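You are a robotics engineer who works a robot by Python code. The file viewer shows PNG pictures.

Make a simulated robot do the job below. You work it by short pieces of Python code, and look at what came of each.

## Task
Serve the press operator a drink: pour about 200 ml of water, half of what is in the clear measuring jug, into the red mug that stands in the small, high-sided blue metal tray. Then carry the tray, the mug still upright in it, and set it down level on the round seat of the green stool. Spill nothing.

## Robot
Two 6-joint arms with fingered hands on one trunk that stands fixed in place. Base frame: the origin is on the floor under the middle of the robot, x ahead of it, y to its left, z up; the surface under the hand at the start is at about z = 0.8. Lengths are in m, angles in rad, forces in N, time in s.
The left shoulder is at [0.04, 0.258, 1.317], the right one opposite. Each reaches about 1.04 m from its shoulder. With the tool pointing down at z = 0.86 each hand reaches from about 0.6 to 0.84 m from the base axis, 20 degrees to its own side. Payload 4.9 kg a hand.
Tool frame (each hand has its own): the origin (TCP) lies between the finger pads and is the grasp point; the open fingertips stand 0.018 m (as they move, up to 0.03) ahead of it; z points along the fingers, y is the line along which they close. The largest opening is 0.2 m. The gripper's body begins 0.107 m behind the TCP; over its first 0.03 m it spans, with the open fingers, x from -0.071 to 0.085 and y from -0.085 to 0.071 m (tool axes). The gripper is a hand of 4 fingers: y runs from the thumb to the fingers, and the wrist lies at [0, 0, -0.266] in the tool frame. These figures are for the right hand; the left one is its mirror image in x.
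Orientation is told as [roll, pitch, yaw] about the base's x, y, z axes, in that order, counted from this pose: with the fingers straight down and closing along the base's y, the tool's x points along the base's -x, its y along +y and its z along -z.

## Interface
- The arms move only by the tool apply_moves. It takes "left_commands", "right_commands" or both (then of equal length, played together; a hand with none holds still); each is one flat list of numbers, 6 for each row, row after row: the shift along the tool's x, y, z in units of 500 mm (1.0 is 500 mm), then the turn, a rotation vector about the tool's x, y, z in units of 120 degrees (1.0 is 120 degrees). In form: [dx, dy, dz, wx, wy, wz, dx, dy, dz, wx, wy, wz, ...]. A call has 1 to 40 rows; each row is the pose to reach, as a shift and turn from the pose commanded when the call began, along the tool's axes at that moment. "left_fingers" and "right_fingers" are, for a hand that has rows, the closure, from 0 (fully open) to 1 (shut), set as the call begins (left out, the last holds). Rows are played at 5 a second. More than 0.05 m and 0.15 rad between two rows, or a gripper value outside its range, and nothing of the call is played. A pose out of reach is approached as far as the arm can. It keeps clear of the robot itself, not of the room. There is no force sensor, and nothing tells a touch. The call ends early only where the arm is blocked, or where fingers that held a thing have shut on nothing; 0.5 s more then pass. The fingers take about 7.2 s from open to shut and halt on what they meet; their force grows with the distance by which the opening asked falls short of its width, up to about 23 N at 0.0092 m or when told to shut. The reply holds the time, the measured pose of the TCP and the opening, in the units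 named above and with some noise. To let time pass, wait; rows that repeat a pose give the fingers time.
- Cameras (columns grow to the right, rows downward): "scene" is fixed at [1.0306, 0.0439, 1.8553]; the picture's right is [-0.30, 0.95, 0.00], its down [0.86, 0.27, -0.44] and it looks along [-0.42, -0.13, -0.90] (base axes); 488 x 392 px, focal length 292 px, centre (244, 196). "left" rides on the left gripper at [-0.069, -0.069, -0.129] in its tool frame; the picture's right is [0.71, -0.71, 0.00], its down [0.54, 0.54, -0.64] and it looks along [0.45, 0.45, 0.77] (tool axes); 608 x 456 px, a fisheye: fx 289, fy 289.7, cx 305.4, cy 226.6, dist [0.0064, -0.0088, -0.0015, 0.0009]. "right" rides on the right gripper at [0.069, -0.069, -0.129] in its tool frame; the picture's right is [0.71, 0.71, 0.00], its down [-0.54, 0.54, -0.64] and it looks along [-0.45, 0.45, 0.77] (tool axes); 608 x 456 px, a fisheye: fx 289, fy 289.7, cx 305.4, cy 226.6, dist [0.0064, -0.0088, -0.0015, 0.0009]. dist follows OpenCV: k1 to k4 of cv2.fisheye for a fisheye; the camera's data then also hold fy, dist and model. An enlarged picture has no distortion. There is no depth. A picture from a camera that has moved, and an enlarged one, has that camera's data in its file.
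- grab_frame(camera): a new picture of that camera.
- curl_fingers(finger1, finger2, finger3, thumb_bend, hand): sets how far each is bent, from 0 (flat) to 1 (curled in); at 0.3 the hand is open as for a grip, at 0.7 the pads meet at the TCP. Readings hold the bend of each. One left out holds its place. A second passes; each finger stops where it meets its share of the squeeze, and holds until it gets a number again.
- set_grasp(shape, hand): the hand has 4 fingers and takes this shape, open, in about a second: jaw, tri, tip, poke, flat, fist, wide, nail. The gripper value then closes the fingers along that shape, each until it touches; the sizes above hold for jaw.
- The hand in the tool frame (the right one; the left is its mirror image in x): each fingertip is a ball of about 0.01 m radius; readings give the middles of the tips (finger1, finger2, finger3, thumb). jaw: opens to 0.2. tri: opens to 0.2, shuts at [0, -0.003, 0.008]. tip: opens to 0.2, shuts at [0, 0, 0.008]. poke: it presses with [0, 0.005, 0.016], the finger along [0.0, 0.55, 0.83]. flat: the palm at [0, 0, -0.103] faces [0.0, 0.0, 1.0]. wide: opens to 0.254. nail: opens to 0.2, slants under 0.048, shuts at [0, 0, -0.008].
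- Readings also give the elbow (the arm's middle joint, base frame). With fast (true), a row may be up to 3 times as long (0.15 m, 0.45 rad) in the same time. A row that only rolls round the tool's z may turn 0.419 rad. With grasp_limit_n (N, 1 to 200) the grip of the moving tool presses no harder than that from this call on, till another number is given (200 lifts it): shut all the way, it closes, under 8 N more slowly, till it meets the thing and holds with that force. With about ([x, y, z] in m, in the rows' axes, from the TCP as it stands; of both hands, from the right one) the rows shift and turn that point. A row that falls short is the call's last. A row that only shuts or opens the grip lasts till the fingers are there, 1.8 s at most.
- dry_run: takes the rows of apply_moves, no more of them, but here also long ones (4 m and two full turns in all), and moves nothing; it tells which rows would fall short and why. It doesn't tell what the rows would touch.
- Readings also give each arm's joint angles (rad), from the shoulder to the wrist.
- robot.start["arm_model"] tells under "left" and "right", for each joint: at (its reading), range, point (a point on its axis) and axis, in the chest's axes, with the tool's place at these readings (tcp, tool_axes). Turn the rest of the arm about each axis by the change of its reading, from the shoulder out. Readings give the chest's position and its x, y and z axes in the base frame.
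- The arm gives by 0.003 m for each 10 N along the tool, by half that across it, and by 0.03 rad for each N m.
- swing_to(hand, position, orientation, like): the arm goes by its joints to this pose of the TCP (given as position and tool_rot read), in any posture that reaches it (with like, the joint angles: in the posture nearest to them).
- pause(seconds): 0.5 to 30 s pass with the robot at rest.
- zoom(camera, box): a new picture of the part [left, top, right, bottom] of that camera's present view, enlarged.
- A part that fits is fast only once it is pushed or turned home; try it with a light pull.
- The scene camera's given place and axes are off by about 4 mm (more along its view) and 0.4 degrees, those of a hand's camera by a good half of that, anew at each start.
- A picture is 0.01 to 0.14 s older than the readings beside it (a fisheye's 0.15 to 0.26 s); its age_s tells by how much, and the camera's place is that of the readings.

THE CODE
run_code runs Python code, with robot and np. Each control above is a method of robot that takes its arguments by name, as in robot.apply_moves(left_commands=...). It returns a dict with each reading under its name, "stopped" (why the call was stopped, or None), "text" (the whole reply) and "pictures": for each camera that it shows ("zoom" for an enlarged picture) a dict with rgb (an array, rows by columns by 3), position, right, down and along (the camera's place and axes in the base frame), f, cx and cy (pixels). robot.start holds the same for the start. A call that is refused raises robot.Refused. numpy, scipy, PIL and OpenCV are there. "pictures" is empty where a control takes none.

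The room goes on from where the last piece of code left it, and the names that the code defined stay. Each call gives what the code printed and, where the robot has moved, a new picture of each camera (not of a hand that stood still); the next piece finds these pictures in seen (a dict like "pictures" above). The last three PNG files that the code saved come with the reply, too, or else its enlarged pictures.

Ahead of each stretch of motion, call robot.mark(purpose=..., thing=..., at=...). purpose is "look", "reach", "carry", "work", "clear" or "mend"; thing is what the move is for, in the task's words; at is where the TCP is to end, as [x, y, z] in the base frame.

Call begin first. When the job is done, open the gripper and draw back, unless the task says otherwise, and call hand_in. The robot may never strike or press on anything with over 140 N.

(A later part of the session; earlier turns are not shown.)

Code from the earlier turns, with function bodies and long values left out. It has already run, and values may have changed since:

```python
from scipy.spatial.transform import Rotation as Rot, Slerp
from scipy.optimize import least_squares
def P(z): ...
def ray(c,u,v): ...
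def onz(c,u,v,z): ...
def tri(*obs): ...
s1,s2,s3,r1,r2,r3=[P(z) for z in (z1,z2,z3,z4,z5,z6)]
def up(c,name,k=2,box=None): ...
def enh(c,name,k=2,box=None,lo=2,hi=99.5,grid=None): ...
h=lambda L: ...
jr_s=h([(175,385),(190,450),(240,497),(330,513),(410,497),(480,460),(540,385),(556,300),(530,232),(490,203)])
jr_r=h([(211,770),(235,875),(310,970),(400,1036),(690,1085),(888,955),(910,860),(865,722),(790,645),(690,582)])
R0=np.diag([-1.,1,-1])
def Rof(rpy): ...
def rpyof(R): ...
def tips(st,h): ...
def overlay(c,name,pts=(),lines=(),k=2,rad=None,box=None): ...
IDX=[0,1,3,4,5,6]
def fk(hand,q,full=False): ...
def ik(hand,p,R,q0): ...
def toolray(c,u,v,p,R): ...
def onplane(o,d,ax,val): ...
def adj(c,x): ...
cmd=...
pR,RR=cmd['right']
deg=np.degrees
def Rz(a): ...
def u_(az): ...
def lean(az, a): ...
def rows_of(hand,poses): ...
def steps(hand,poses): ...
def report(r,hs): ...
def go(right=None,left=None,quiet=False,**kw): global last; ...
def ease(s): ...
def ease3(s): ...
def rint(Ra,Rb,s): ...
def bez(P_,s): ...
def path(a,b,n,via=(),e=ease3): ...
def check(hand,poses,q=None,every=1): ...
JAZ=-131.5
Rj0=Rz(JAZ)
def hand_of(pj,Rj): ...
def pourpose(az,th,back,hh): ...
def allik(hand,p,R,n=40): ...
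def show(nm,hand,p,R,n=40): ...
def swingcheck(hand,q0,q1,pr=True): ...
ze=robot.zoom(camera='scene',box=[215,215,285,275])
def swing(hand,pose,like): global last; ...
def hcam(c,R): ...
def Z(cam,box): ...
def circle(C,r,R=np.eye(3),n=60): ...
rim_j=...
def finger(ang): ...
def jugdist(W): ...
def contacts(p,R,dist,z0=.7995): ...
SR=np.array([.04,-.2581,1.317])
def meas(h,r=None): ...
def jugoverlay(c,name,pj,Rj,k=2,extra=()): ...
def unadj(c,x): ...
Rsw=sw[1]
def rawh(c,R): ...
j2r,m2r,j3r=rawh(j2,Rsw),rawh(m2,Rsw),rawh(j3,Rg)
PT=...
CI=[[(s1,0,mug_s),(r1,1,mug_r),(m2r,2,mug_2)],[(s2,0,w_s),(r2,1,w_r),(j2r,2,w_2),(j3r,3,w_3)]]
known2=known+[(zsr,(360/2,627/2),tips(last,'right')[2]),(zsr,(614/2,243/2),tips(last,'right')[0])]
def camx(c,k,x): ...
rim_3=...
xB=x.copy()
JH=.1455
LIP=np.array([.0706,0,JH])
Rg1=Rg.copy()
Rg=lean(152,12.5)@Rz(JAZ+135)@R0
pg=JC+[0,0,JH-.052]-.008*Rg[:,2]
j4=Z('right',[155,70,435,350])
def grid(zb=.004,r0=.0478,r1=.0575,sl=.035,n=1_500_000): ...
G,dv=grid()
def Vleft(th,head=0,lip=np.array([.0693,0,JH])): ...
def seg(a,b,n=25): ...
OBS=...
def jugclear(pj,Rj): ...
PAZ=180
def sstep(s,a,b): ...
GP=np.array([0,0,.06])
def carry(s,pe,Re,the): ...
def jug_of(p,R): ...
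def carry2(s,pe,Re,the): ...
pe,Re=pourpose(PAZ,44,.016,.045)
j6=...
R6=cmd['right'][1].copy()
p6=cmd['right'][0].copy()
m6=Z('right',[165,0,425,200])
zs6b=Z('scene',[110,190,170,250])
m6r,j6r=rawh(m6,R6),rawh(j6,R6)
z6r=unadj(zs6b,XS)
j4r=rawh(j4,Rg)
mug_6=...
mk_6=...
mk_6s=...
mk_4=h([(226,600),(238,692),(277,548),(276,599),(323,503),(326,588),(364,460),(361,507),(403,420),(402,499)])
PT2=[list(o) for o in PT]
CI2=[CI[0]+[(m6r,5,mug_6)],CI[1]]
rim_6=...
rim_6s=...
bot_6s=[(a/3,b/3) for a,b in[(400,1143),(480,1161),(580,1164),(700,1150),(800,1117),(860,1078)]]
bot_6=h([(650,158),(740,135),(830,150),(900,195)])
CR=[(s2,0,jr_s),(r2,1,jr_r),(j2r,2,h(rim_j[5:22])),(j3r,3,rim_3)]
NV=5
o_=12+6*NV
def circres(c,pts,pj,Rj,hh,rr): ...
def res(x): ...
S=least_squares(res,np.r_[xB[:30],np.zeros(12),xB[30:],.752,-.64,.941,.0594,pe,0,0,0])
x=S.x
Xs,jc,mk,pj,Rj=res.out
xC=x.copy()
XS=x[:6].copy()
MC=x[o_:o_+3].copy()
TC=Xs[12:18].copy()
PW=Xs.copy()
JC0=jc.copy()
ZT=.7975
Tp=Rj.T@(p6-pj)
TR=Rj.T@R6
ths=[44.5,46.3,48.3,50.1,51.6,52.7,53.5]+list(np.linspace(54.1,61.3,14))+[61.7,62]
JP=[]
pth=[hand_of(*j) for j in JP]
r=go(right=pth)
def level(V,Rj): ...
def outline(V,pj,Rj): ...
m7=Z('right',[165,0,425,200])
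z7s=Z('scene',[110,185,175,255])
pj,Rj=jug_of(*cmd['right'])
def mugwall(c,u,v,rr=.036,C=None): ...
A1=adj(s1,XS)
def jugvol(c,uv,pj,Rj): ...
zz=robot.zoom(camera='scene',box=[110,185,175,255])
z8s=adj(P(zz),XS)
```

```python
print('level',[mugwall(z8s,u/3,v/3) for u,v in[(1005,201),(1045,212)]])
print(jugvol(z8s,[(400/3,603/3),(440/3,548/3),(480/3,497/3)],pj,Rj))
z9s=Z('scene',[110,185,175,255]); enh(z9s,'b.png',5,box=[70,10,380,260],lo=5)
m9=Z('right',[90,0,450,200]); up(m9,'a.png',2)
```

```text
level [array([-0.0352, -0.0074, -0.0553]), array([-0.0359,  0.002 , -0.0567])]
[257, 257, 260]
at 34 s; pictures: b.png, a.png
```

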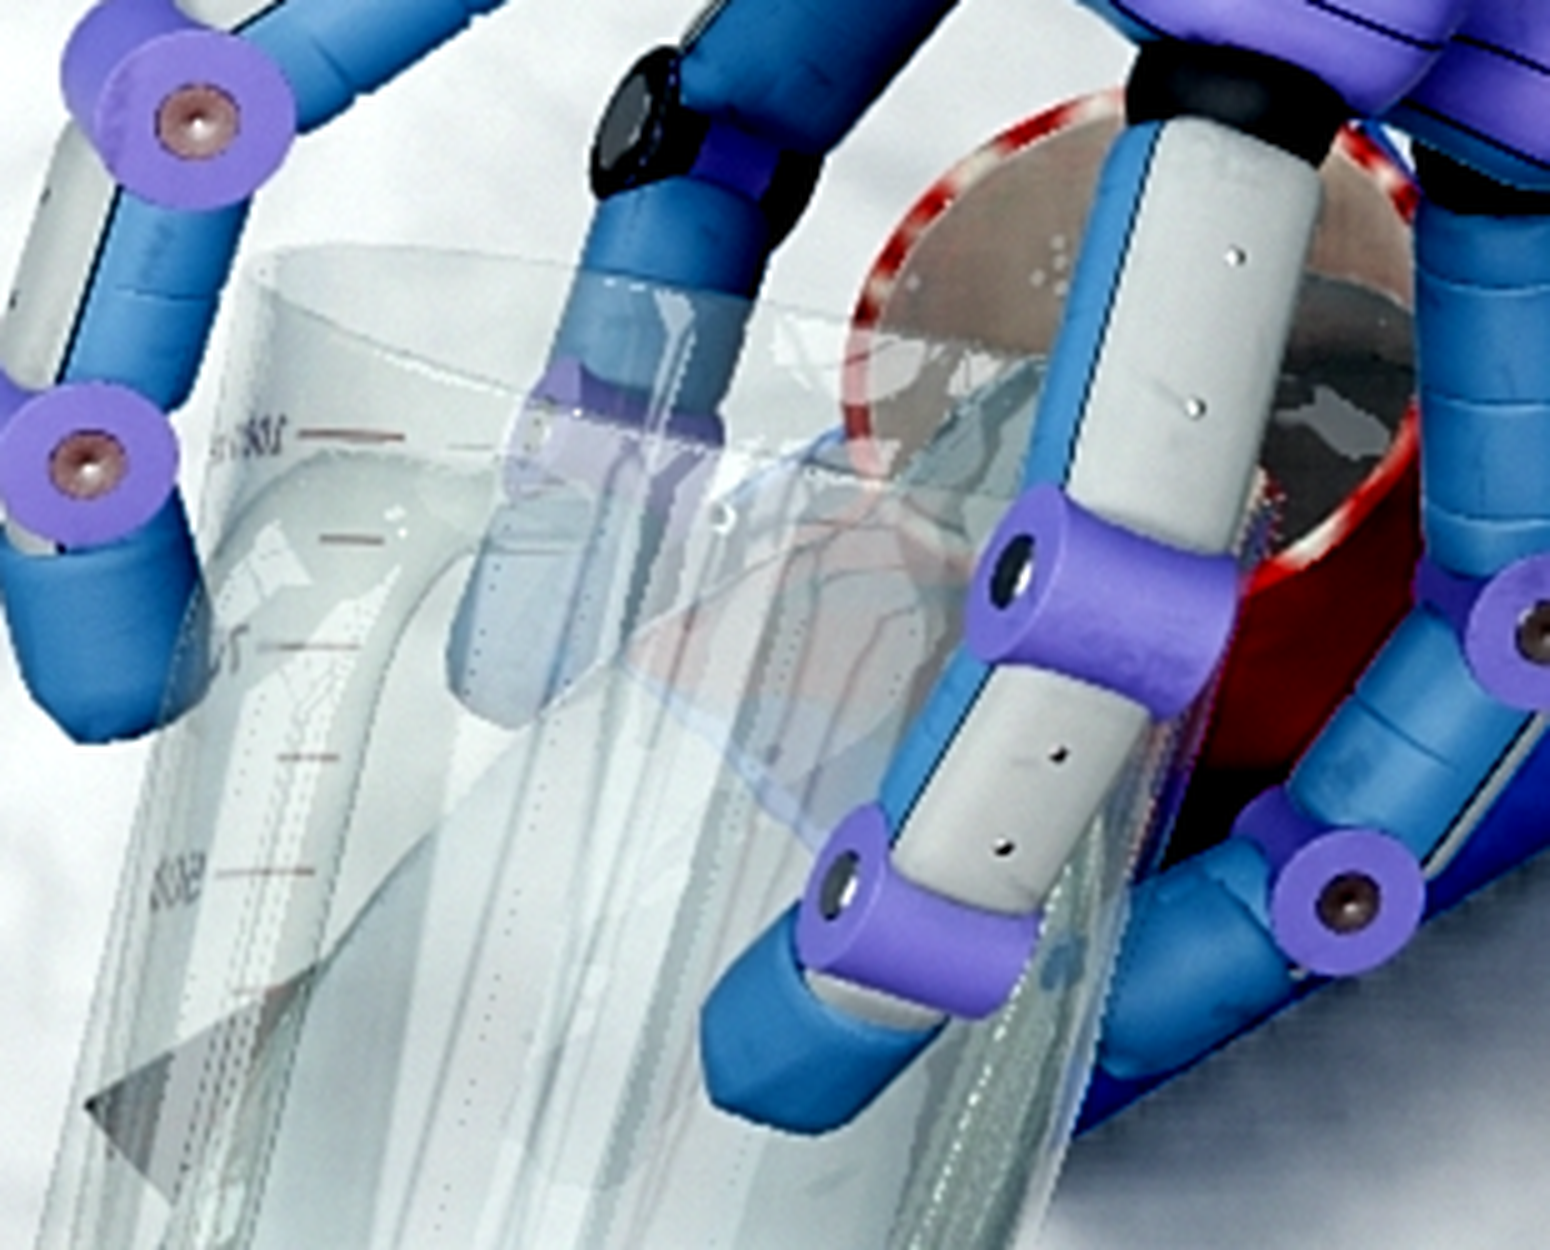

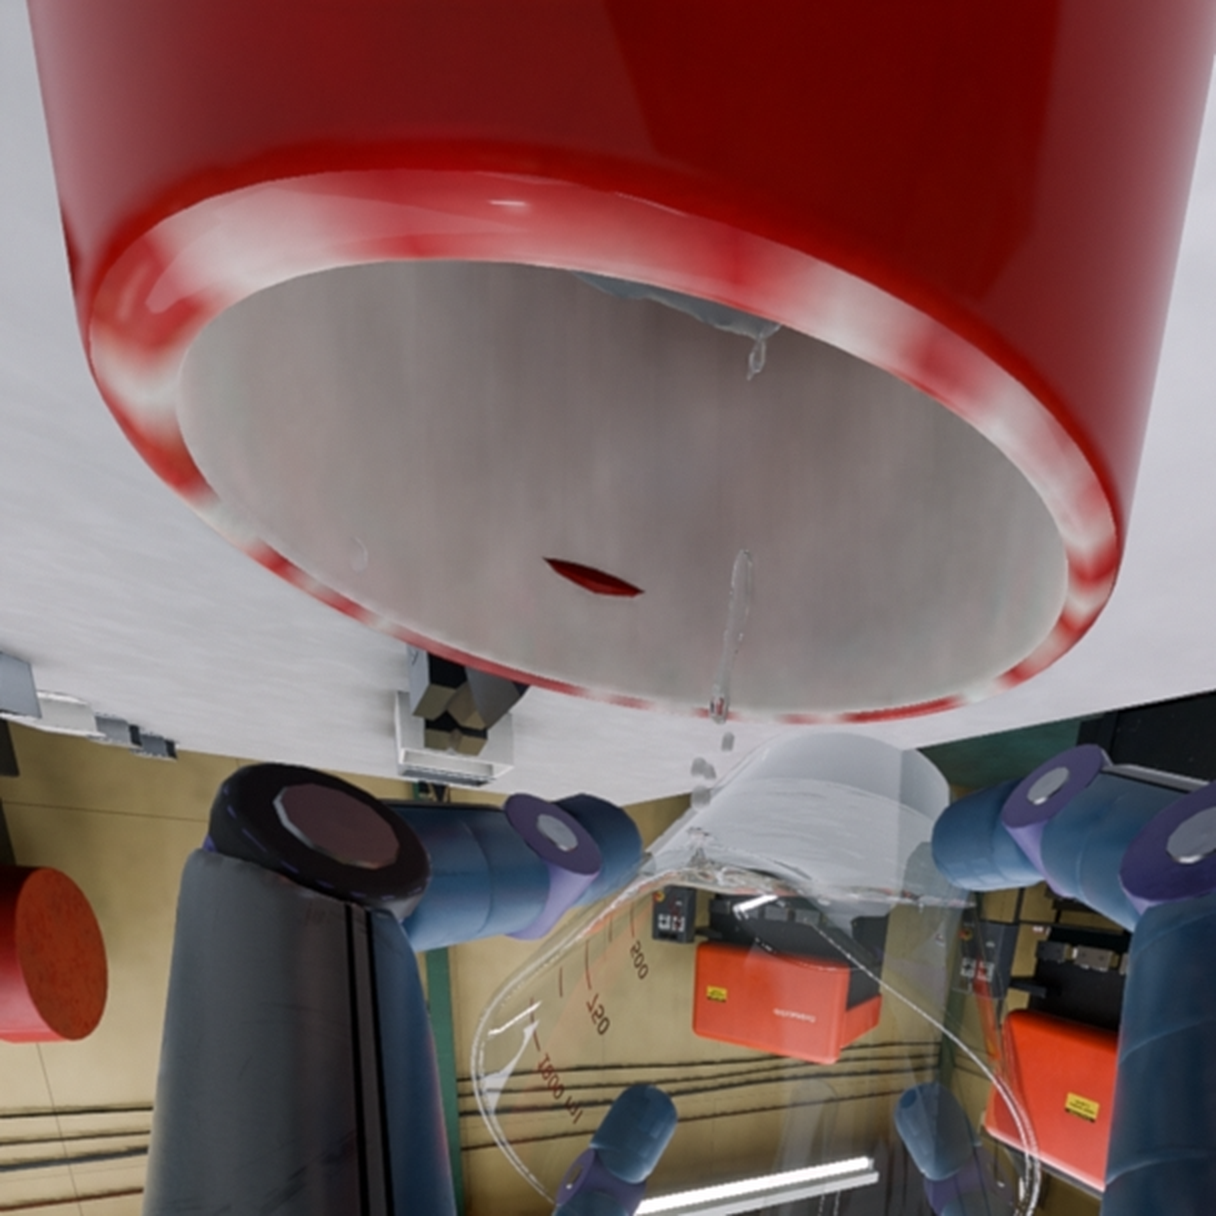

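```python
TH=[50,52,54,56,58,60,62,64,66,68]; V0=[486,438,390,343,298,255,216,178,144,113]
def simpour(ths,V=239):
    T=np.arange(len(ths)+1)*.2
    for t in np.arange(0,T[-1],.01):
        E=V-np.interp(np.interp(t,T,[62]+ths),TH,V0)
        if E>0: V-=.000493*1.15*E**2.5*.01
    return V
best=min(range(2,20),key=lambda n:abs(simpour([62.7,63.7,64.7,65.3]+list(np.linspace(65.5,65.7,n))+[65,63,60,56.5,53,50.5,49.5])-200))
ths=[62.7,63.7,64.7,65.3]+list(np.linspace(65.5,65.7,best))+[65,63,60,56.5,53,50.5,49.5]; print(best,simpour(ths))
JP=[pourpose(PAZ,th,.015,.024+max(0,58-th)*.0008) for th in ths]
pth=[hand_of(*j) for j in JP]
robot.mark(purpose='work',thing='pour water from the measuring jug into the red mug',at=[float(v) for v in pth[-1][0]])
r=go(right=pth); print(r['right_fingertips'])
pj,Rj=jug_of(*cmd['right'])
z10=Z('scene',[110,185,175,255]); enh(z10,'b.png',3,lo=5)
jugoverlay(z10,'c.png',pj,Rj,k=3,extra=[outline(V,pj,Rj) for V in(200,)])
m10=Z('right',[130,0,430,200]); up(m10,'a.png',2)
```

```text
8 199.20131525350956
right t 38.7 p [ 0.7893 -0.4151  0.9476] err [ 0.0014  0.0006 -0.0009] rot err [0.     0.0021 0.0004] w 0.1055 q [0.36, 0.264, 0.0, 1.581, 0.358, -1.208, -0.335] stopped None
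[[0.0621, 0.0012, 0.0075], [0.0001, 0.0659, 0.0084], [-0.0647, 0.0014, 0.0081], [-0.0002, -0.0596, 0.0088]]
at 39 s; pictures: scene, right, b.png, c.png, a.png
```

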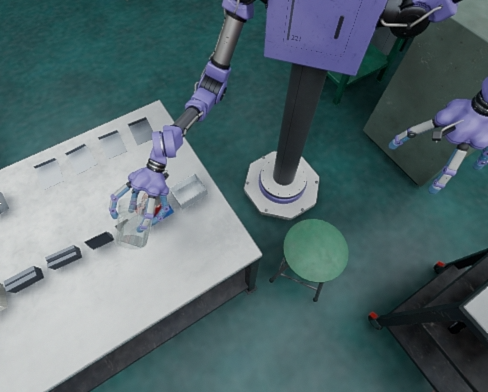

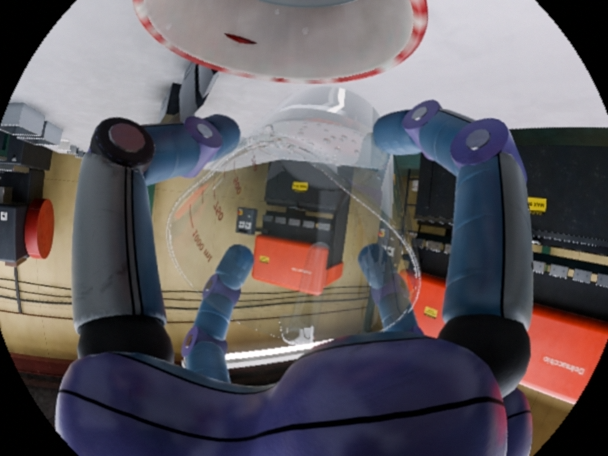

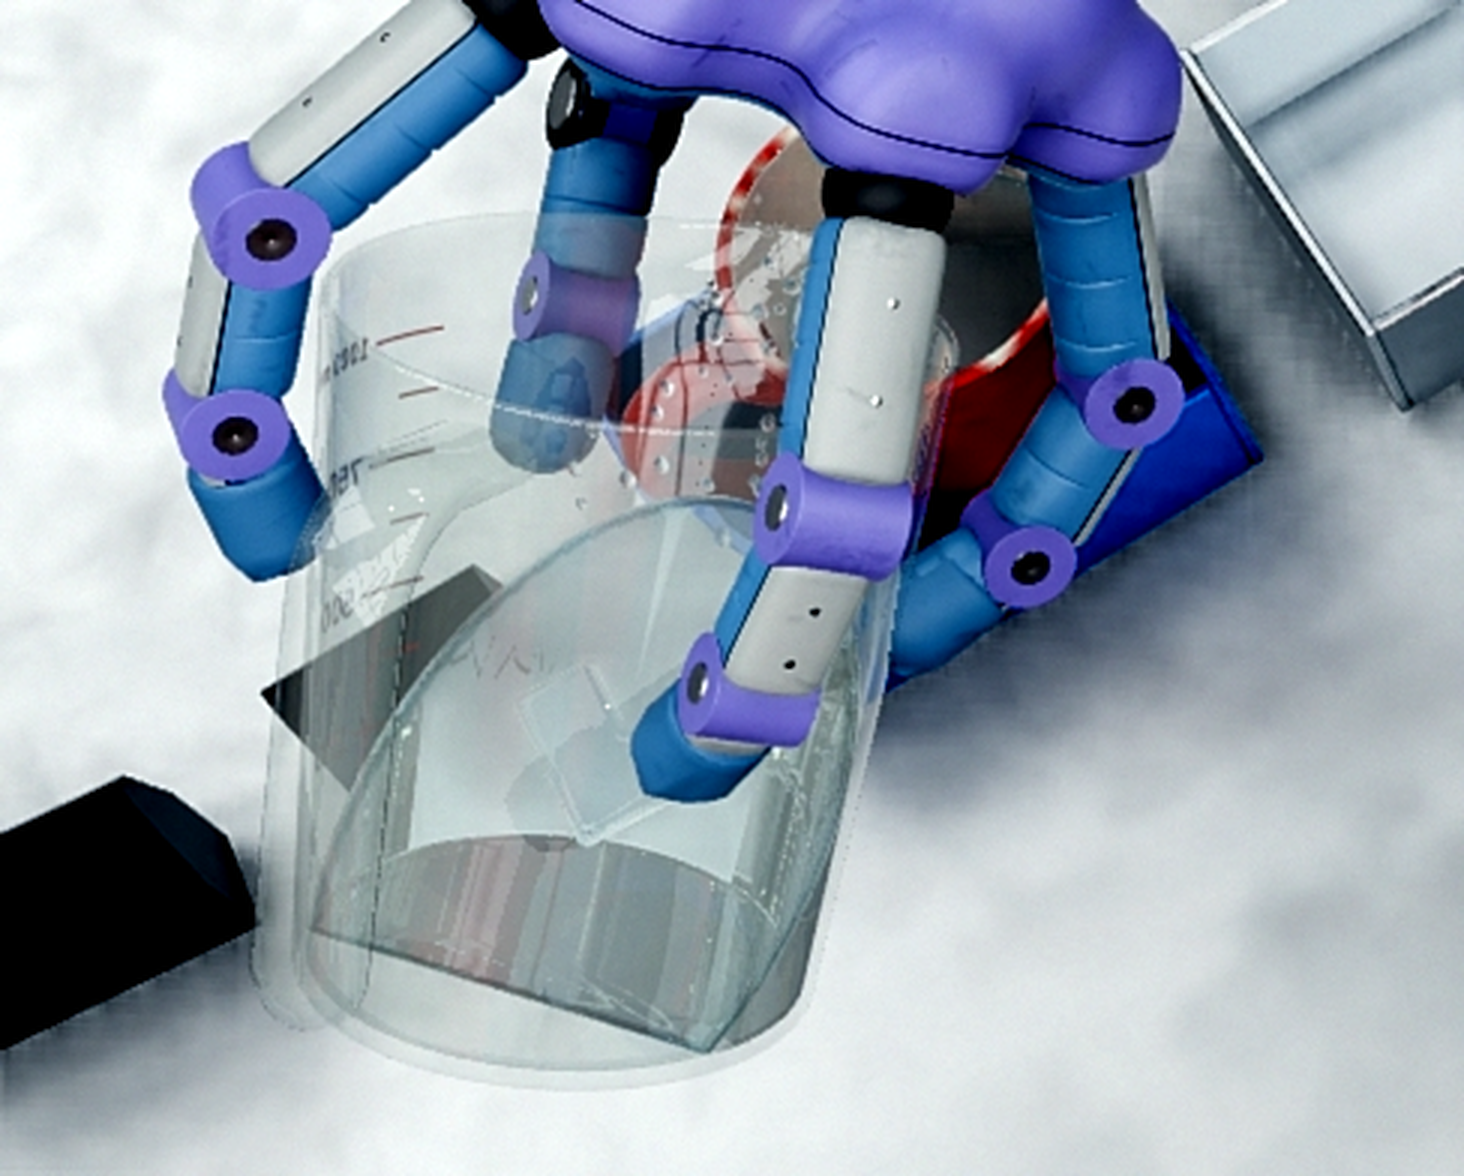

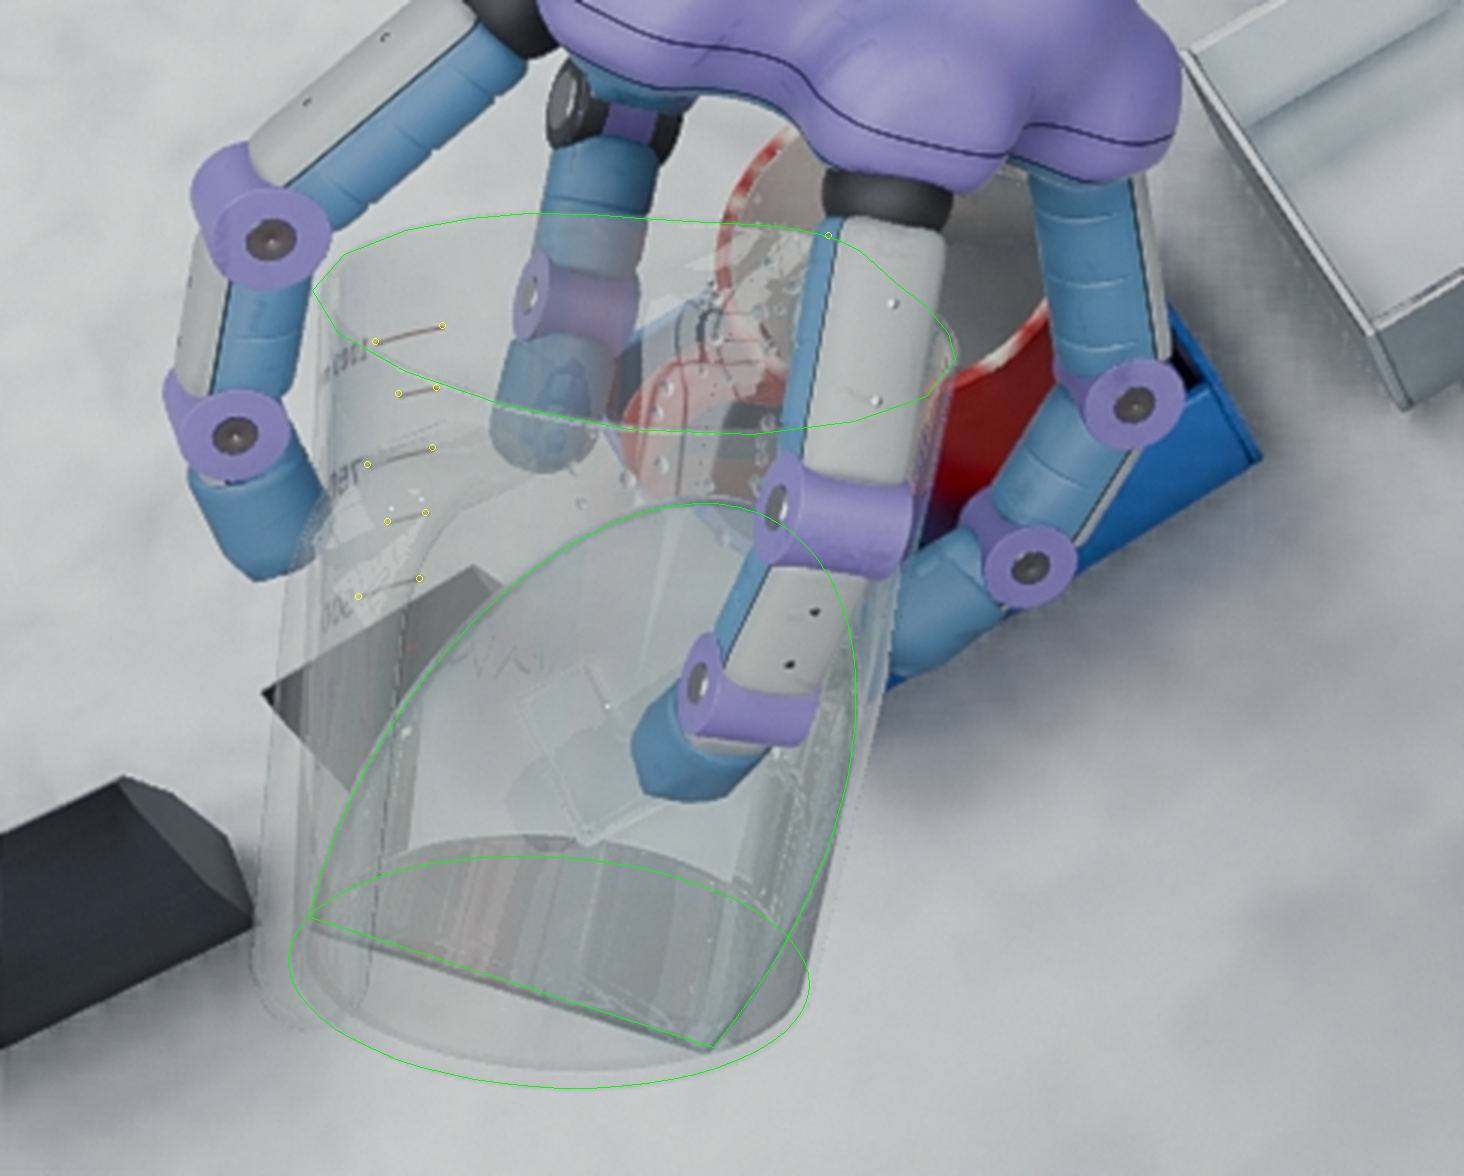

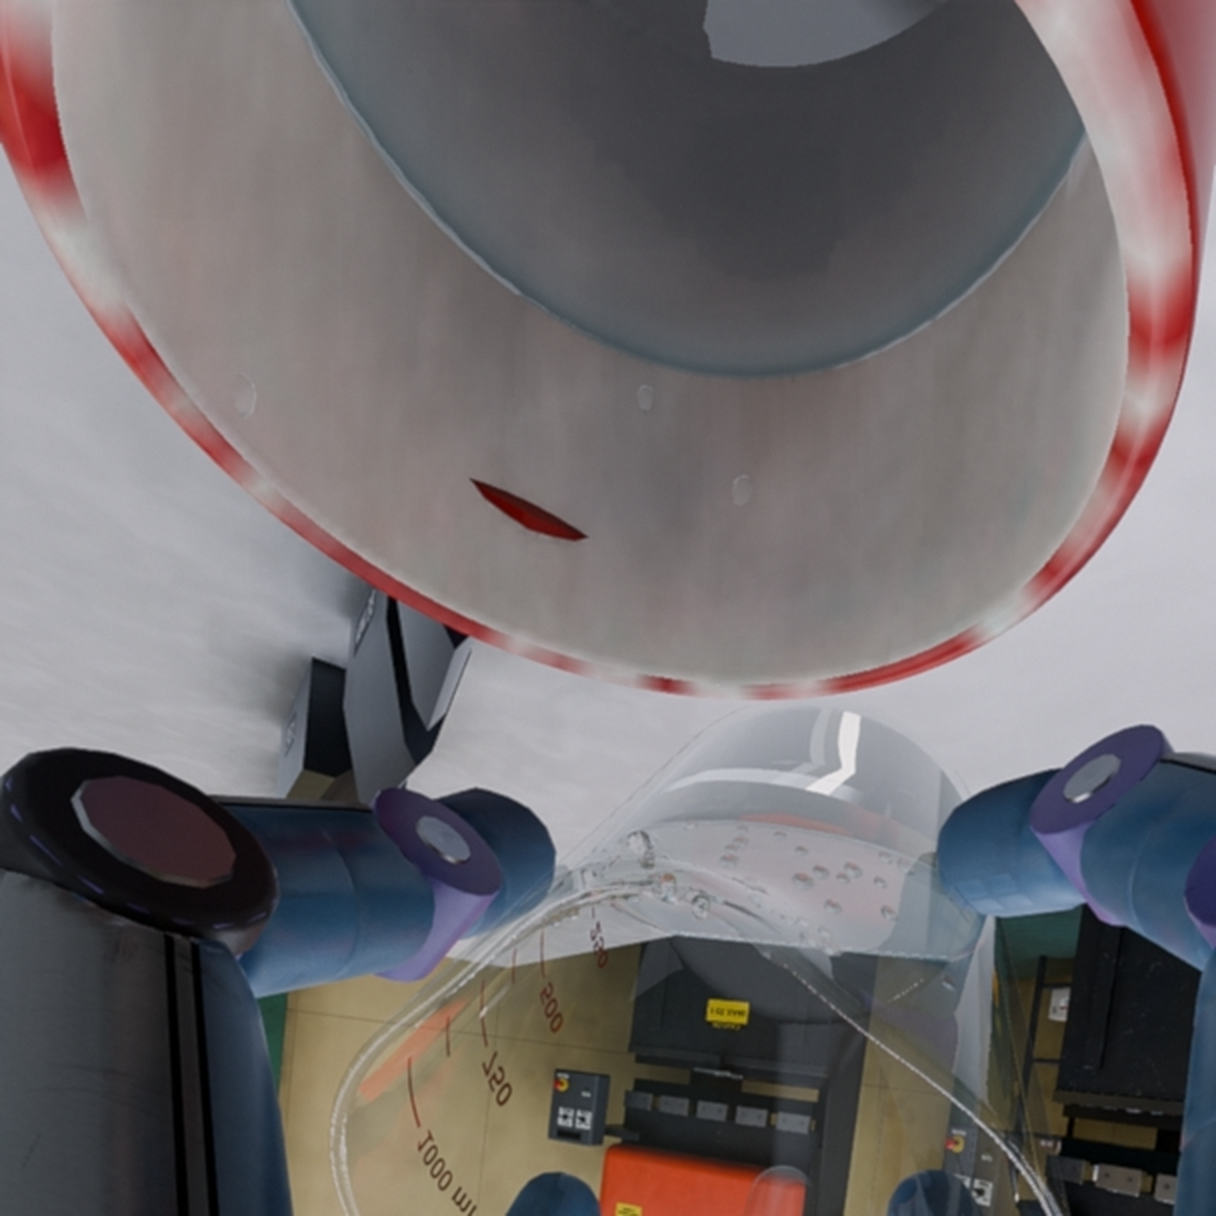

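```python
print('mug level',[mugwall(m10,u/2,v/2)[2].round(4) for u,v in[(400,177),(520,295),(740,376),(920,328),(1050,195)]])
print('jug',jugvol(z10,[(a/3,b/3) for a,b in[(420,678),(500,587),(600,520),(700,498)]],pj,Rj))
pz,Rz_=hand_of(JC0,Rj0); print(pz,pg,Rot.from_matrix(Rz_@Rg.T).as_rotvec(),np.linalg.norm(pz-.266*Rz_[:,2]-SR))
ps,Rs=pourpose(PAZ,49.5,.015,.024+8.5*.0008)
JE=JC0+[-.001,.0005,.0]
def back(s):
    s=1-s
    az=(JAZ+360)+(PAZ-JAZ-360)*sstep(s,.15,.85); th=49.5*sstep(s,.35,1.15)/sstep(1,.35,1.15)
    Rj=lean(az,th)@Rz(az); a=JE+GP+[0,0,.004]; b=ps+Rs@GP
    c=bez([a,a+[0,0,.10],a+[-.01,.0,.18],b+[-.02,-.03,.11],b+[-.005,0,.05],b],s)
    return c-Rj@GP,Rj
N=28; JP=[back(ease3(i/N)) for i in range(1,N+1)]+[(JE+[0,0,.002],Rj0),(JE+[0,0,0],Rj0)]
cl=[min(jugclear(*j).values()) for j in JP]; print(cl)
pth=[hand_of(*j) for j in JP]; print(steps('right',pth))
t=robot.dry_run(right_commands=rows_of('right',pth))['text']; print(t)
if 'every row' in t and min(cl)>.015 and abs(pz[2]-pg[2])<.004:
    robot.mark(purpose='carry',thing='clear measuring jug',at=[float(v) for v in pth[-1][0]])
    r=go(right=pth); print(r['right_fingertips'])
    zs=Z('scene',[55,160,130,230]); overlay(zs,'c.png',[],[circle(JC0+[0,0,.002],.0503),outline(200,JE,Rj0)])
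    j7=Z('right',[155,70,435,350]); jugoverlay(j7,'a.png',JE,Rj0,extra=[outline(200,JE,Rj0)])
```

```text
mug level [np.float64(-0.0375), np.float64(-0.0364), np.float64(-0.0354), np.float64(-0.0342), np.float64(-0.0335)]
jug [210, 214, 213, 207]
[ 0.7509 -0.6402  0.8963] [ 0.7503 -0.6393  0.8968] [0.0149 0.001  0.0029] 0.7685542600400427
[0.021, 0.024, 0.028, 0.033, 0.039, 0.046, 0.049, 0.047, 0.048, 0.048, 0.051, 0.059, 0.067, 0.075, 0.082, 0.081, 0.082, 0.078, 0.068, 0.058, 0.049, 0.043, 0.042, 0.042, 0.042, 0.042, 0.042, 0.042, 0.042, 0.042]
(np.float64(0.0214), 0.1192)
every row is in reach
right fingertips at the last pose, as now bent (base frame): [[0.691, -0.644, 0.877], [0.748, -0.575, 0.882], [0.815, -0.635, 0.9], [0.755, -0.7, 0.894]]
right t 45.2 p [ 0.7505 -0.6391  0.8962] err [ 0.0006  0.0006 -0.0001] rot err [-0.0019  0.0005 -0.0043] w 0.1054 q [1.084, 0.499, 0.0, 0.426, 0.709, -1.613, -1.6] stopped None
[[0.0624, 0.0027, 0.0077], [0.0003, 0.0673, 0.0081], [-0.0653, 0.0022, 0.0077], [-0.0004, -0.0592, 0.0085]]
at 45 s; pictures: scene, right, c.png, a.png
```

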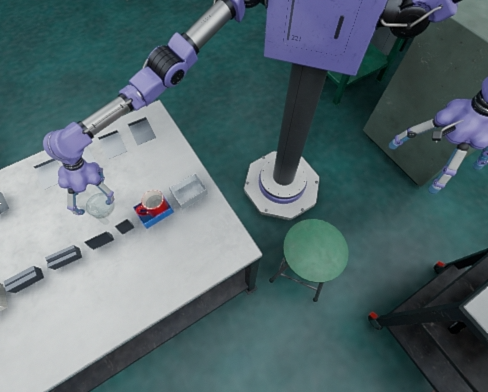

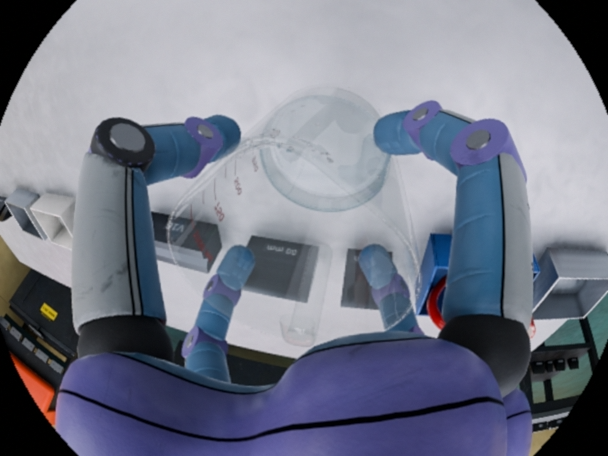

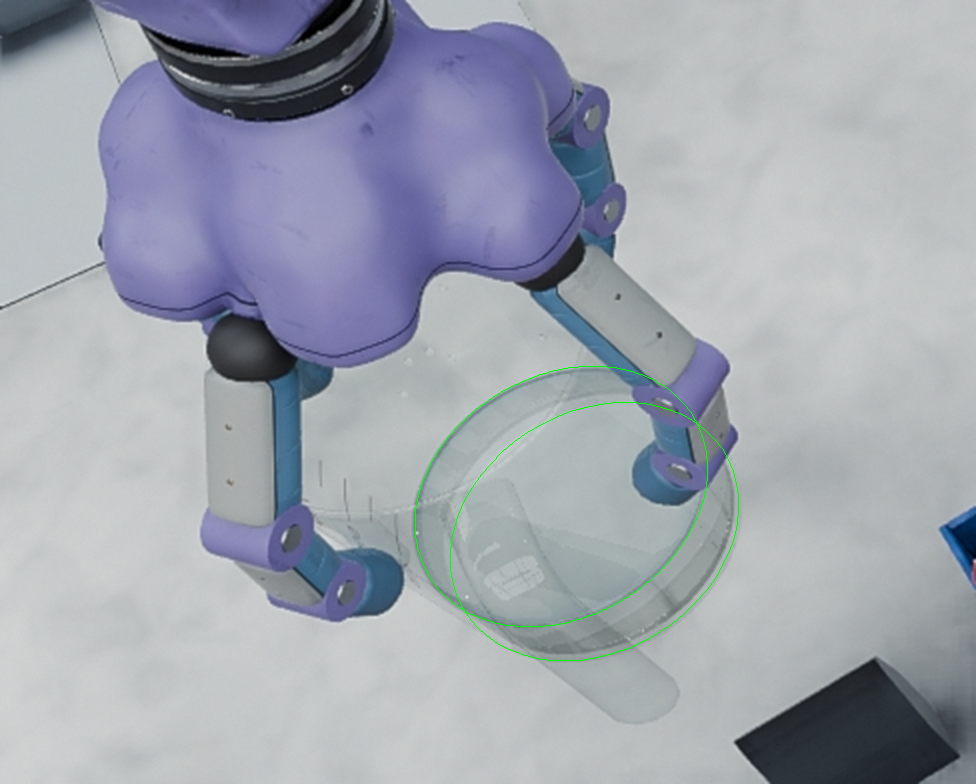

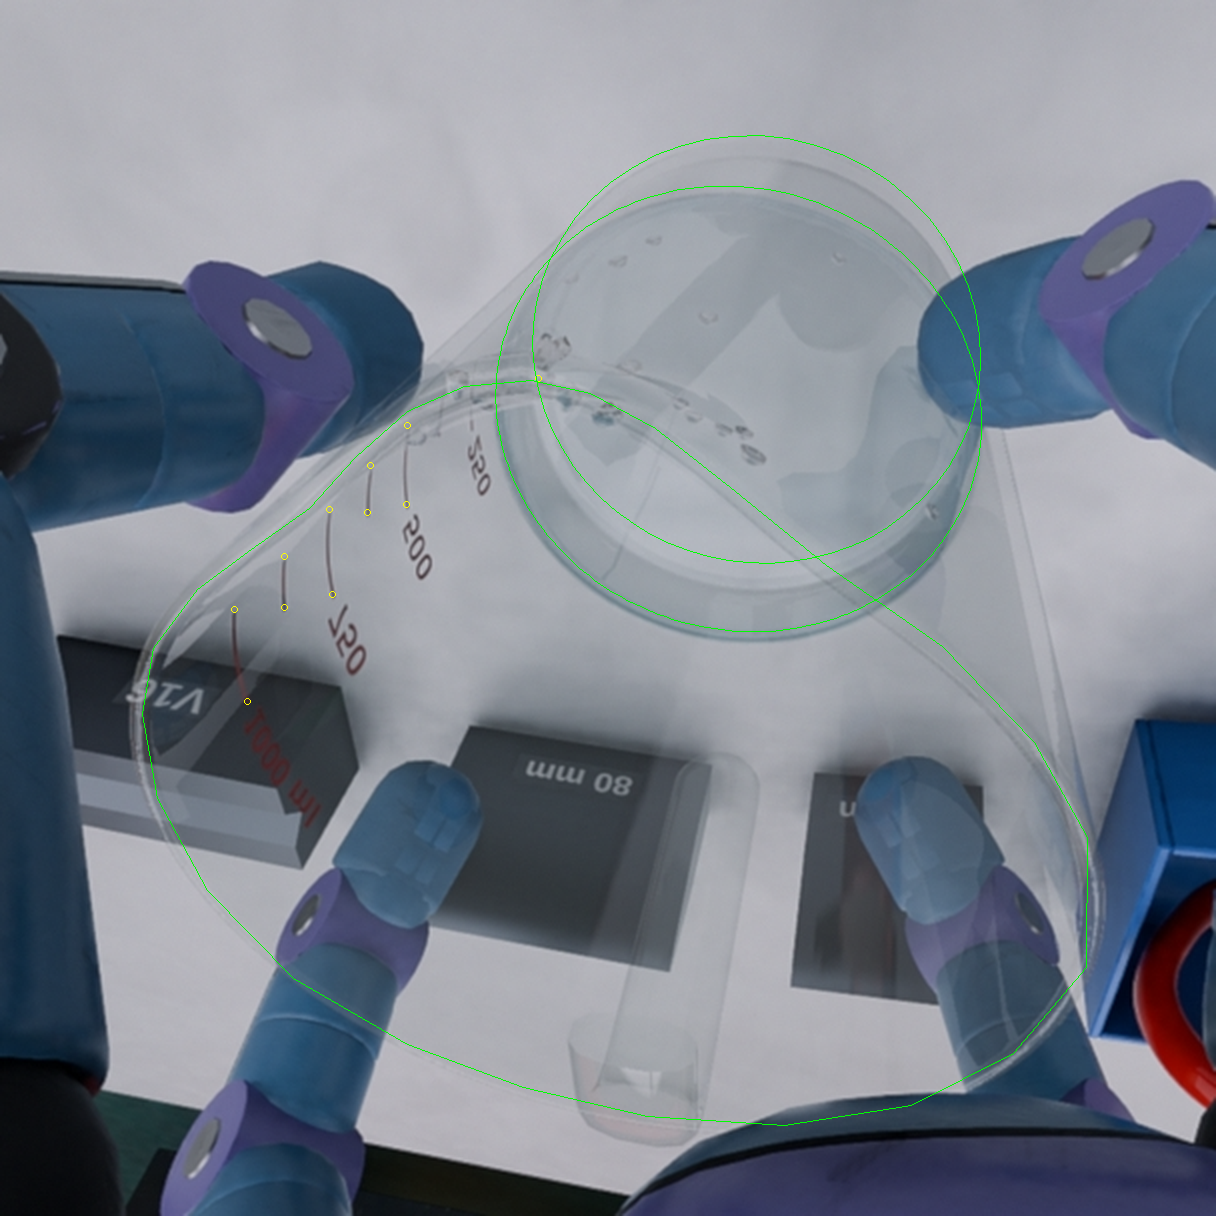

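```python
TCc=TC[:4].mean(0); TAZ=deg(np.arctan2(*((TC[1]+TC[3]-TC[0]-TC[2])[1::-1]))); T0=np.array([TCc[0],TCc[1],ZT]); RT0=Rz(TAZ)
print(T0,TAZ); print((PW[12:]-T0)@RT0); print('mug',(MC-T0)@RT0)
r1c=camx(r1,1,xC)
for uv in[(132,762),(198,848),(197,940),(172,1004),(160,1006),(135,900),(145,965)]:
    print('punch end',onplane(*toolray(r1c,uv[0]/2,uv[1]/2,T0,RT0),0,-.095))
ce=adj(P(ze),XS); E0=onz(ce,640/2,512/2,ZT); E1=onz(ce,300/2,0,ZT); E2=onz(ce,205/2,783/2,ZT)
print('corner',E0,deg(np.arctan2(*(E1-E0)[1::-1])),deg(np.arctan2(*(E2-E0)[1::-1])))
r3c=camx(r3,1,xC); EAZ=49.5
for uv in[(537,0),(607,320),(607,399)]: print((onz(r3c,*uv,ZT)-E0)@np.c_[u_(EAZ-90),u_(EAZ+180)])
def relay(a,b): return E0+a*u_(EAZ-90)+b*u_(EAZ+180)
def leftgrasp(T,az,al,d,k,hc=.024):
    R=lean(az,al)@Rz(EAZ+90*k)@R0; return T+d*u_(az)+[0,0,hc]-.008*R[:,2],R
qL=np.array([1.0,-.3,0,.5,.5,-1.9,0])
for a,b in[(.053,.07),(.056,.075),(.06,.075)]:
  for az,al,d in[(139,8,.018),(120,8,.018),(105,8,.018),(120,7,.015),(120,8,.025)]:
    p,R=leftgrasp(relay(a,b),az,al,d,-2); q,e=ik('left',p,R,qL); print(a,b,az,al,d,np.round(q[IDX],3),'%.4f'%e)
```

```text
[ 0.7064 -0.4274  0.7975] 143.07800695018014
[[-0.0599  0.0443  0.0447]
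 [ 0.0592  0.0445  0.0446]
 [-0.0588 -0.0443  0.0457]
 [ 0.0595 -0.0445  0.045 ]
 [ 0.0938  0.0357  0.0444]
 [ 0.0928 -0.0535  0.0446]
 [-0.1582  0.2119  0.1467]
 [-0.1458 -0.0003  0.0676]
 [-0.0949 -0.0003  0.0673]]
mug [ 0.0176 -0.0013  0.0983]
punch end [-0.095   0.0142  0.0046]
punch end [-0.095  -0.01    0.0056]
punch end [-0.095  -0.0102  0.036 ]
punch end [-0.095  -0.0022  0.0646]
punch end [-0.095   0.0018  0.0694]
punch end [-0.095   0.0112  0.0471]
punch end [-0.095   0.0071  0.0627]
corner [0.7432 0.0204 0.7975] -130.346689872189 -40.60541166248119
[-0.0008  0.5644]
[-0.0024  0.1585]
[ 0.0207 -0.0011]
0.053 0.07 139 8 0.018 [ 0.91  -0.401  0.597  0.351 -1.715  0.139] 0.0085
0.053 0.07 120 8 0.018 [ 0.935 -0.39   0.562  0.39  -1.718  0.139] 0.0000
0.053 0.07 105 8 0.018 [ 1.036 -0.368  0.394  0.43  -1.656  0.116] 0.0000
0.053 0.07 120 7 0.015 [ 0.984 -0.392  0.477  0.377 -1.686  0.143] 0.0000
0.053 0.07 120 8 0.025 [ 0.898 -0.389  0.627  0.399 -1.757  0.142] 0.0000
0.056 0.075 139 8 0.018 [ 0.935 -0.401  0.551  0.353 -1.692  0.138] 0.0116
0.056 0.075 120 8 0.018 [ 0.944 -0.397  0.545  0.383 -1.707  0.143] 0.0000
0.056 0.075 105 8 0.018 [ 1.051 -0.375  0.364  0.423 -1.637  0.117] 0.0000
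0.056 0.075 120 7 0.015 [ 0.996 -0.399  0.454  0.371 -1.671  0.146] 0.0000
0.056 0.075 120 8 0.025 [ 0.905 -0.396  0.612  0.391 -1.748  0.146] 0.0000
0.06 0.075 139 8 0.018 [ 0.965 -0.401  0.499  0.347 -1.661  0.135] 0.0110
0.06 0.075 120 8 0.018 [ 0.975 -0.396  0.49   0.379 -1.675  0.137] 0.0000
0.06 0.075 105 8 0.018 [ 1.152 -0.371  0.184  0.412 -1.526  0.084] 0.0000
0.06 0.075 120 7 0.015 [ 1.04  -0.397  0.377  0.366 -1.625  0.137] 0.0000
0.06 0.075 120 8 0.025 [ 0.931 -0.394  0.567  0.388 -1.721  0.142] 0.0000
at 45 s; pictures: none, as the robot has not moved
```

```python
Rt=Rz(TAZ+12+90)@R0   # thumb (-y) toward azimuth TAZ+12
print(deg(np.arctan2(*(-Rt[:2,1])[::-1])))
ptray=T0+RT0@[0,-.008,.037]
pA,RA=cmd['right']; pB=ptray+[0,0,.10]
N=27; pth=[]
for i in range(1,N+1):
    t=i/N; s=0.55*ease3(t)+0.45*t*(2-t)
    p=bez([pA,pA+[0,0,.10],pA+[-.01,0,.17],pB+[0,-.02,.10],pB+[0,0,.04],pB],s)
    w=np.clip((t-.24)/.76,0,1); w=.6*ease3(w)+.4*w
    pth.append((p,rint(RA,Rt,w)))
print(steps('right',pth)); check('right',pth,every=6)
JC=JE
TIP=np.array([[1,0,0],[0,1,0],[-1,0,0],[0,-1,0]])
def tipsat(p,R,r): return p+(TIP*r+[0,0,.008])@R.T
print([round(float((jugdist(tipsat(p,R,.0775))-.01).min()),3) for p,R in pth[:16]])
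print([round(float(tipsat(p,R,.0775)[:,2].min()-.01-JE[2]-JH),3) for p,R in pth[:16]])
print(robot.dry_run(right_commands=rows_of('right',pth+[(ptray,Rt)]))['text'])
pl,Rl=leftgrasp(relay(.054,.072),110,8,.02,-2); print(ik('left',pl,Rl,qL)); print(robot.dry_run(left_commands=rows_of('left',[(pl,Rl)]))['text'])
```

```text
155.07800695018014
(np.float64(0.0199), 0.1313)
0 [ 0.7498 -0.6396  0.9133] q [ 1.07  0.51  0.49  0.75 -1.68 -1.57] e 0.0000 elbow [ 0.34 -0.44  1.19] wrist [ 0.7  -0.62  1.17]
6 [ 0.7408 -0.6081  1.0043] q [ 1.    0.52  0.85  0.97 -2.08 -1.26] e 0.0000 elbow [ 0.33 -0.44  1.17] wrist [ 0.69 -0.58  1.26]
12 [ 0.7219 -0.5016  1.0154] q [ 0.88  0.39  1.14  1.13 -2.44 -0.34] e 0.0000 elbow [ 0.33 -0.4   1.12] wrist [ 0.69 -0.47  1.28]
18 [ 0.7121 -0.4304  0.9686] q [ 0.84  0.27  1.15  1.12 -2.52  0.55] e 0.0000 elbow [ 0.33 -0.36  1.1 ] wrist [ 0.7  -0.41  1.23]
24 [ 0.7112 -0.4211  0.9367] q [ 0.84  0.27  1.06  1.12 -2.45  1.12] e 0.0000 elbow [ 0.33 -0.36  1.1 ] wrist [ 0.71 -0.42  1.2 ]
26 [ 0.7112 -0.421   0.9345] q [ 0.84  0.28  1.05  1.13 -2.44  1.23] e 0.0000 elbow [ 0.33 -0.36  1.1 ] wrist [ 0.71 -0.42  1.2 ]
[0.008, 0.006, 0.008, 0.009, 0.016, 0.027, 0.039, 0.052, 0.064, 0.066, 0.066, 0.064, 0.066, 0.074, 0.076, 0.074]
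[-0.061, -0.044, -0.027, -0.01, 0.005, 0.018, 0.03, 0.038, 0.044, 0.047, 0.048, 0.046, 0.042, 0.037, 0.03, 0.023]
every row is in reach
right fingertips at the last pose, as now bent (base frame): [[0.739, -0.366, 0.826], [0.772, -0.448, 0.826], [0.686, -0.481, 0.826], [0.658, -0.396, 0.826]]
(array([ 0.9838, -0.3774,  0.    ,  0.4826,  0.4193, -1.696 ,  0.13  ]), np.float64(1.0432619068640098e-11))
left hand would fall short: row 1 (row 1: joint 2 at its end (1 is at the shoulder); short by 0.608 m and 2.112 rad; no clear posture reaches the last pose from here)
left fingertips at the last pose, as now bent (base frame): [[0.659, -0.134, 0.829], [0.814, -0.121, 0.835], [0.802, 0.033, 0.814], [0.647, 0.02, 0.808]]
at 45 s; pictures: scene
```

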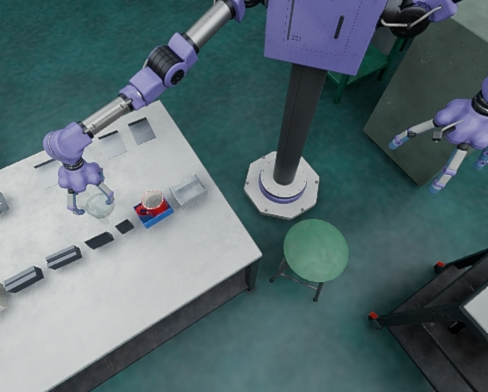

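```python
My=np.diag([1.,-1,1])
def mirror(p,R): return My@p,My@R@np.diag([-1.,1,1])
def dr(hand,poses): return robot.dry_run(**{hand+'_commands':rows_of(hand,poses)})['text'].split('\n')[0]
pm_,Rm_=mirror(pl,Rl); print(ik('right',pm_,Rm_,qL))
print('mirror:',dr('right',[(np.array([.70,-.4,.95]),Rm_),(pm_+[0,-.05,.05],Rm_),(pm_,Rm_)]))
for dy,dz in[(0.02,.1),(.05,.1),(.1,.15),(.2,.2)]:
    p=pl+[0,dy,dz]; print(dy,dz,np.round(ik('left',p,Rl,qL)[0][IDX],2),dr('left',[(p,Rl)]))
```

```text
(array([ 0.9832, -0.3773,  0.    ,  0.4842,  0.4198, -1.6972,  0.1301]), np.float64(9.073481001492128e-12))
mirror: right hand would fall short: row 2, 3 (row 2: the arm would meet the robot's body; short by 0.017 m and 0.0 rad; no clear posture reaches the last pose from here)
0.02 0.1 [ 0.94 -0.39  0.81  0.6  -2.1   0.3 ] left hand would fall short: row 1 (row 1: joint 2 at its end (1 is at the shoulder); short by 0.547 m and 2.112 rad; no clear posture reaches the last pose from here; it does with the tool turned by [-0.262, -0.017, -0.017] rad about the base axes)
0.05 0.1 [ 0.9  -0.35  0.89  0.65 -2.16  0.3 ] left hand would fall short: row 1 (row 1: joint 2 at its end (1 is at the shoulder); short by 0.525 m and 2.112 rad; no clear posture reaches the last pose from here; it does with the tool turned by [-0.262, -0.017, -0.017] rad about the base axes)
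0.1 0.15 [ 0.91 -0.29  1.03  0.86 -2.41  0.41] left hand would fall short: row 1 (row 1: joint 2 at its end (1 is at the shoulder); short by 0.466 m and 2.077 rad; another posture of the arm reaches the last pose)
0.2 0.2 [ 0.93 -0.13  1.15  1.25 -2.75  0.62] left hand would fall short: row 1 (row 1: joint 2 at its end (1 is at the shoulder); short by 0.378 m and 2.042 rad; another posture of the arm reaches the last pose)
at 45 s; pictures: scene
```

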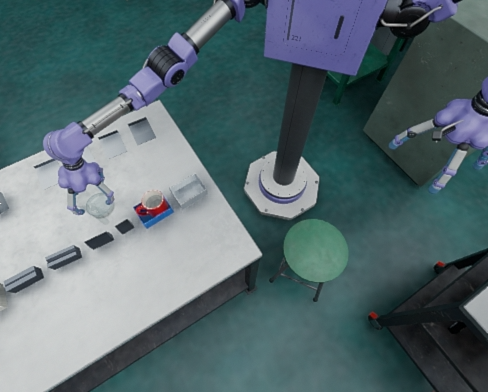

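```python
def ok_q(q):
    p,R=fk('right',np.array(q)); q2=np.array(q); q2[1]=0.05; pa,Ra=fk('right',q2); q2[1]=-.2; pb,Rb=fk('right',q2)
    return dr('right',[(pa,Ra),(pb,Rb),(p,R)])
for q1 in (.3,.5,.8,.95,1.1,1.25):
    print(q1,ok_q([q1,-.395,0,.5,.4,-1.6,.13])[:140])
    lo,hi=-.40,-.22
    for _ in range(6):
        m=(lo+hi)/2
        if 'every row' in ok_q([q1,m,0,.5,.4,-1.6,.13]): hi=m
        else: lo=m
    print('   limit',lo,hi)
```

```text
0.3 right hand would fall short: row 2, 3 (row 2: the arm would meet the robot's body; short by 0.045 m and 0.052 rad; no clear posture reaches 
   limit -0.22281250000000002 -0.22
0.5 right hand would fall short: row 3 (row 3: the arm would meet the robot's body; short by 0.163 m and 0.192 rad; no clear posture reaches the
   limit -0.22562500000000002 -0.22281250000000002
0.8 right hand would fall short: row 3 (row 3: the arm would meet the robot's body; short by 0.092 m and 0.105 rad; no clear posture reaches the
   limit -0.31281250000000005 -0.31
0.95 right hand would fall short: row 3 (row 3: the arm would meet the robot's body; short by 0.057 m and 0.07 rad; no clear posture reaches the 
   limit -0.3465625 -0.34375
1.1 right hand would fall short: row 3 (row 3: the arm would meet the robot's body; short by 0.025 m and 0.035 rad; no clear posture reaches the
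   limit -0.37468749999999995 -0.37187499999999996
1.25 every row is in reach
   limit -0.4 -0.3971875
at 45 s; pictures: scene
```

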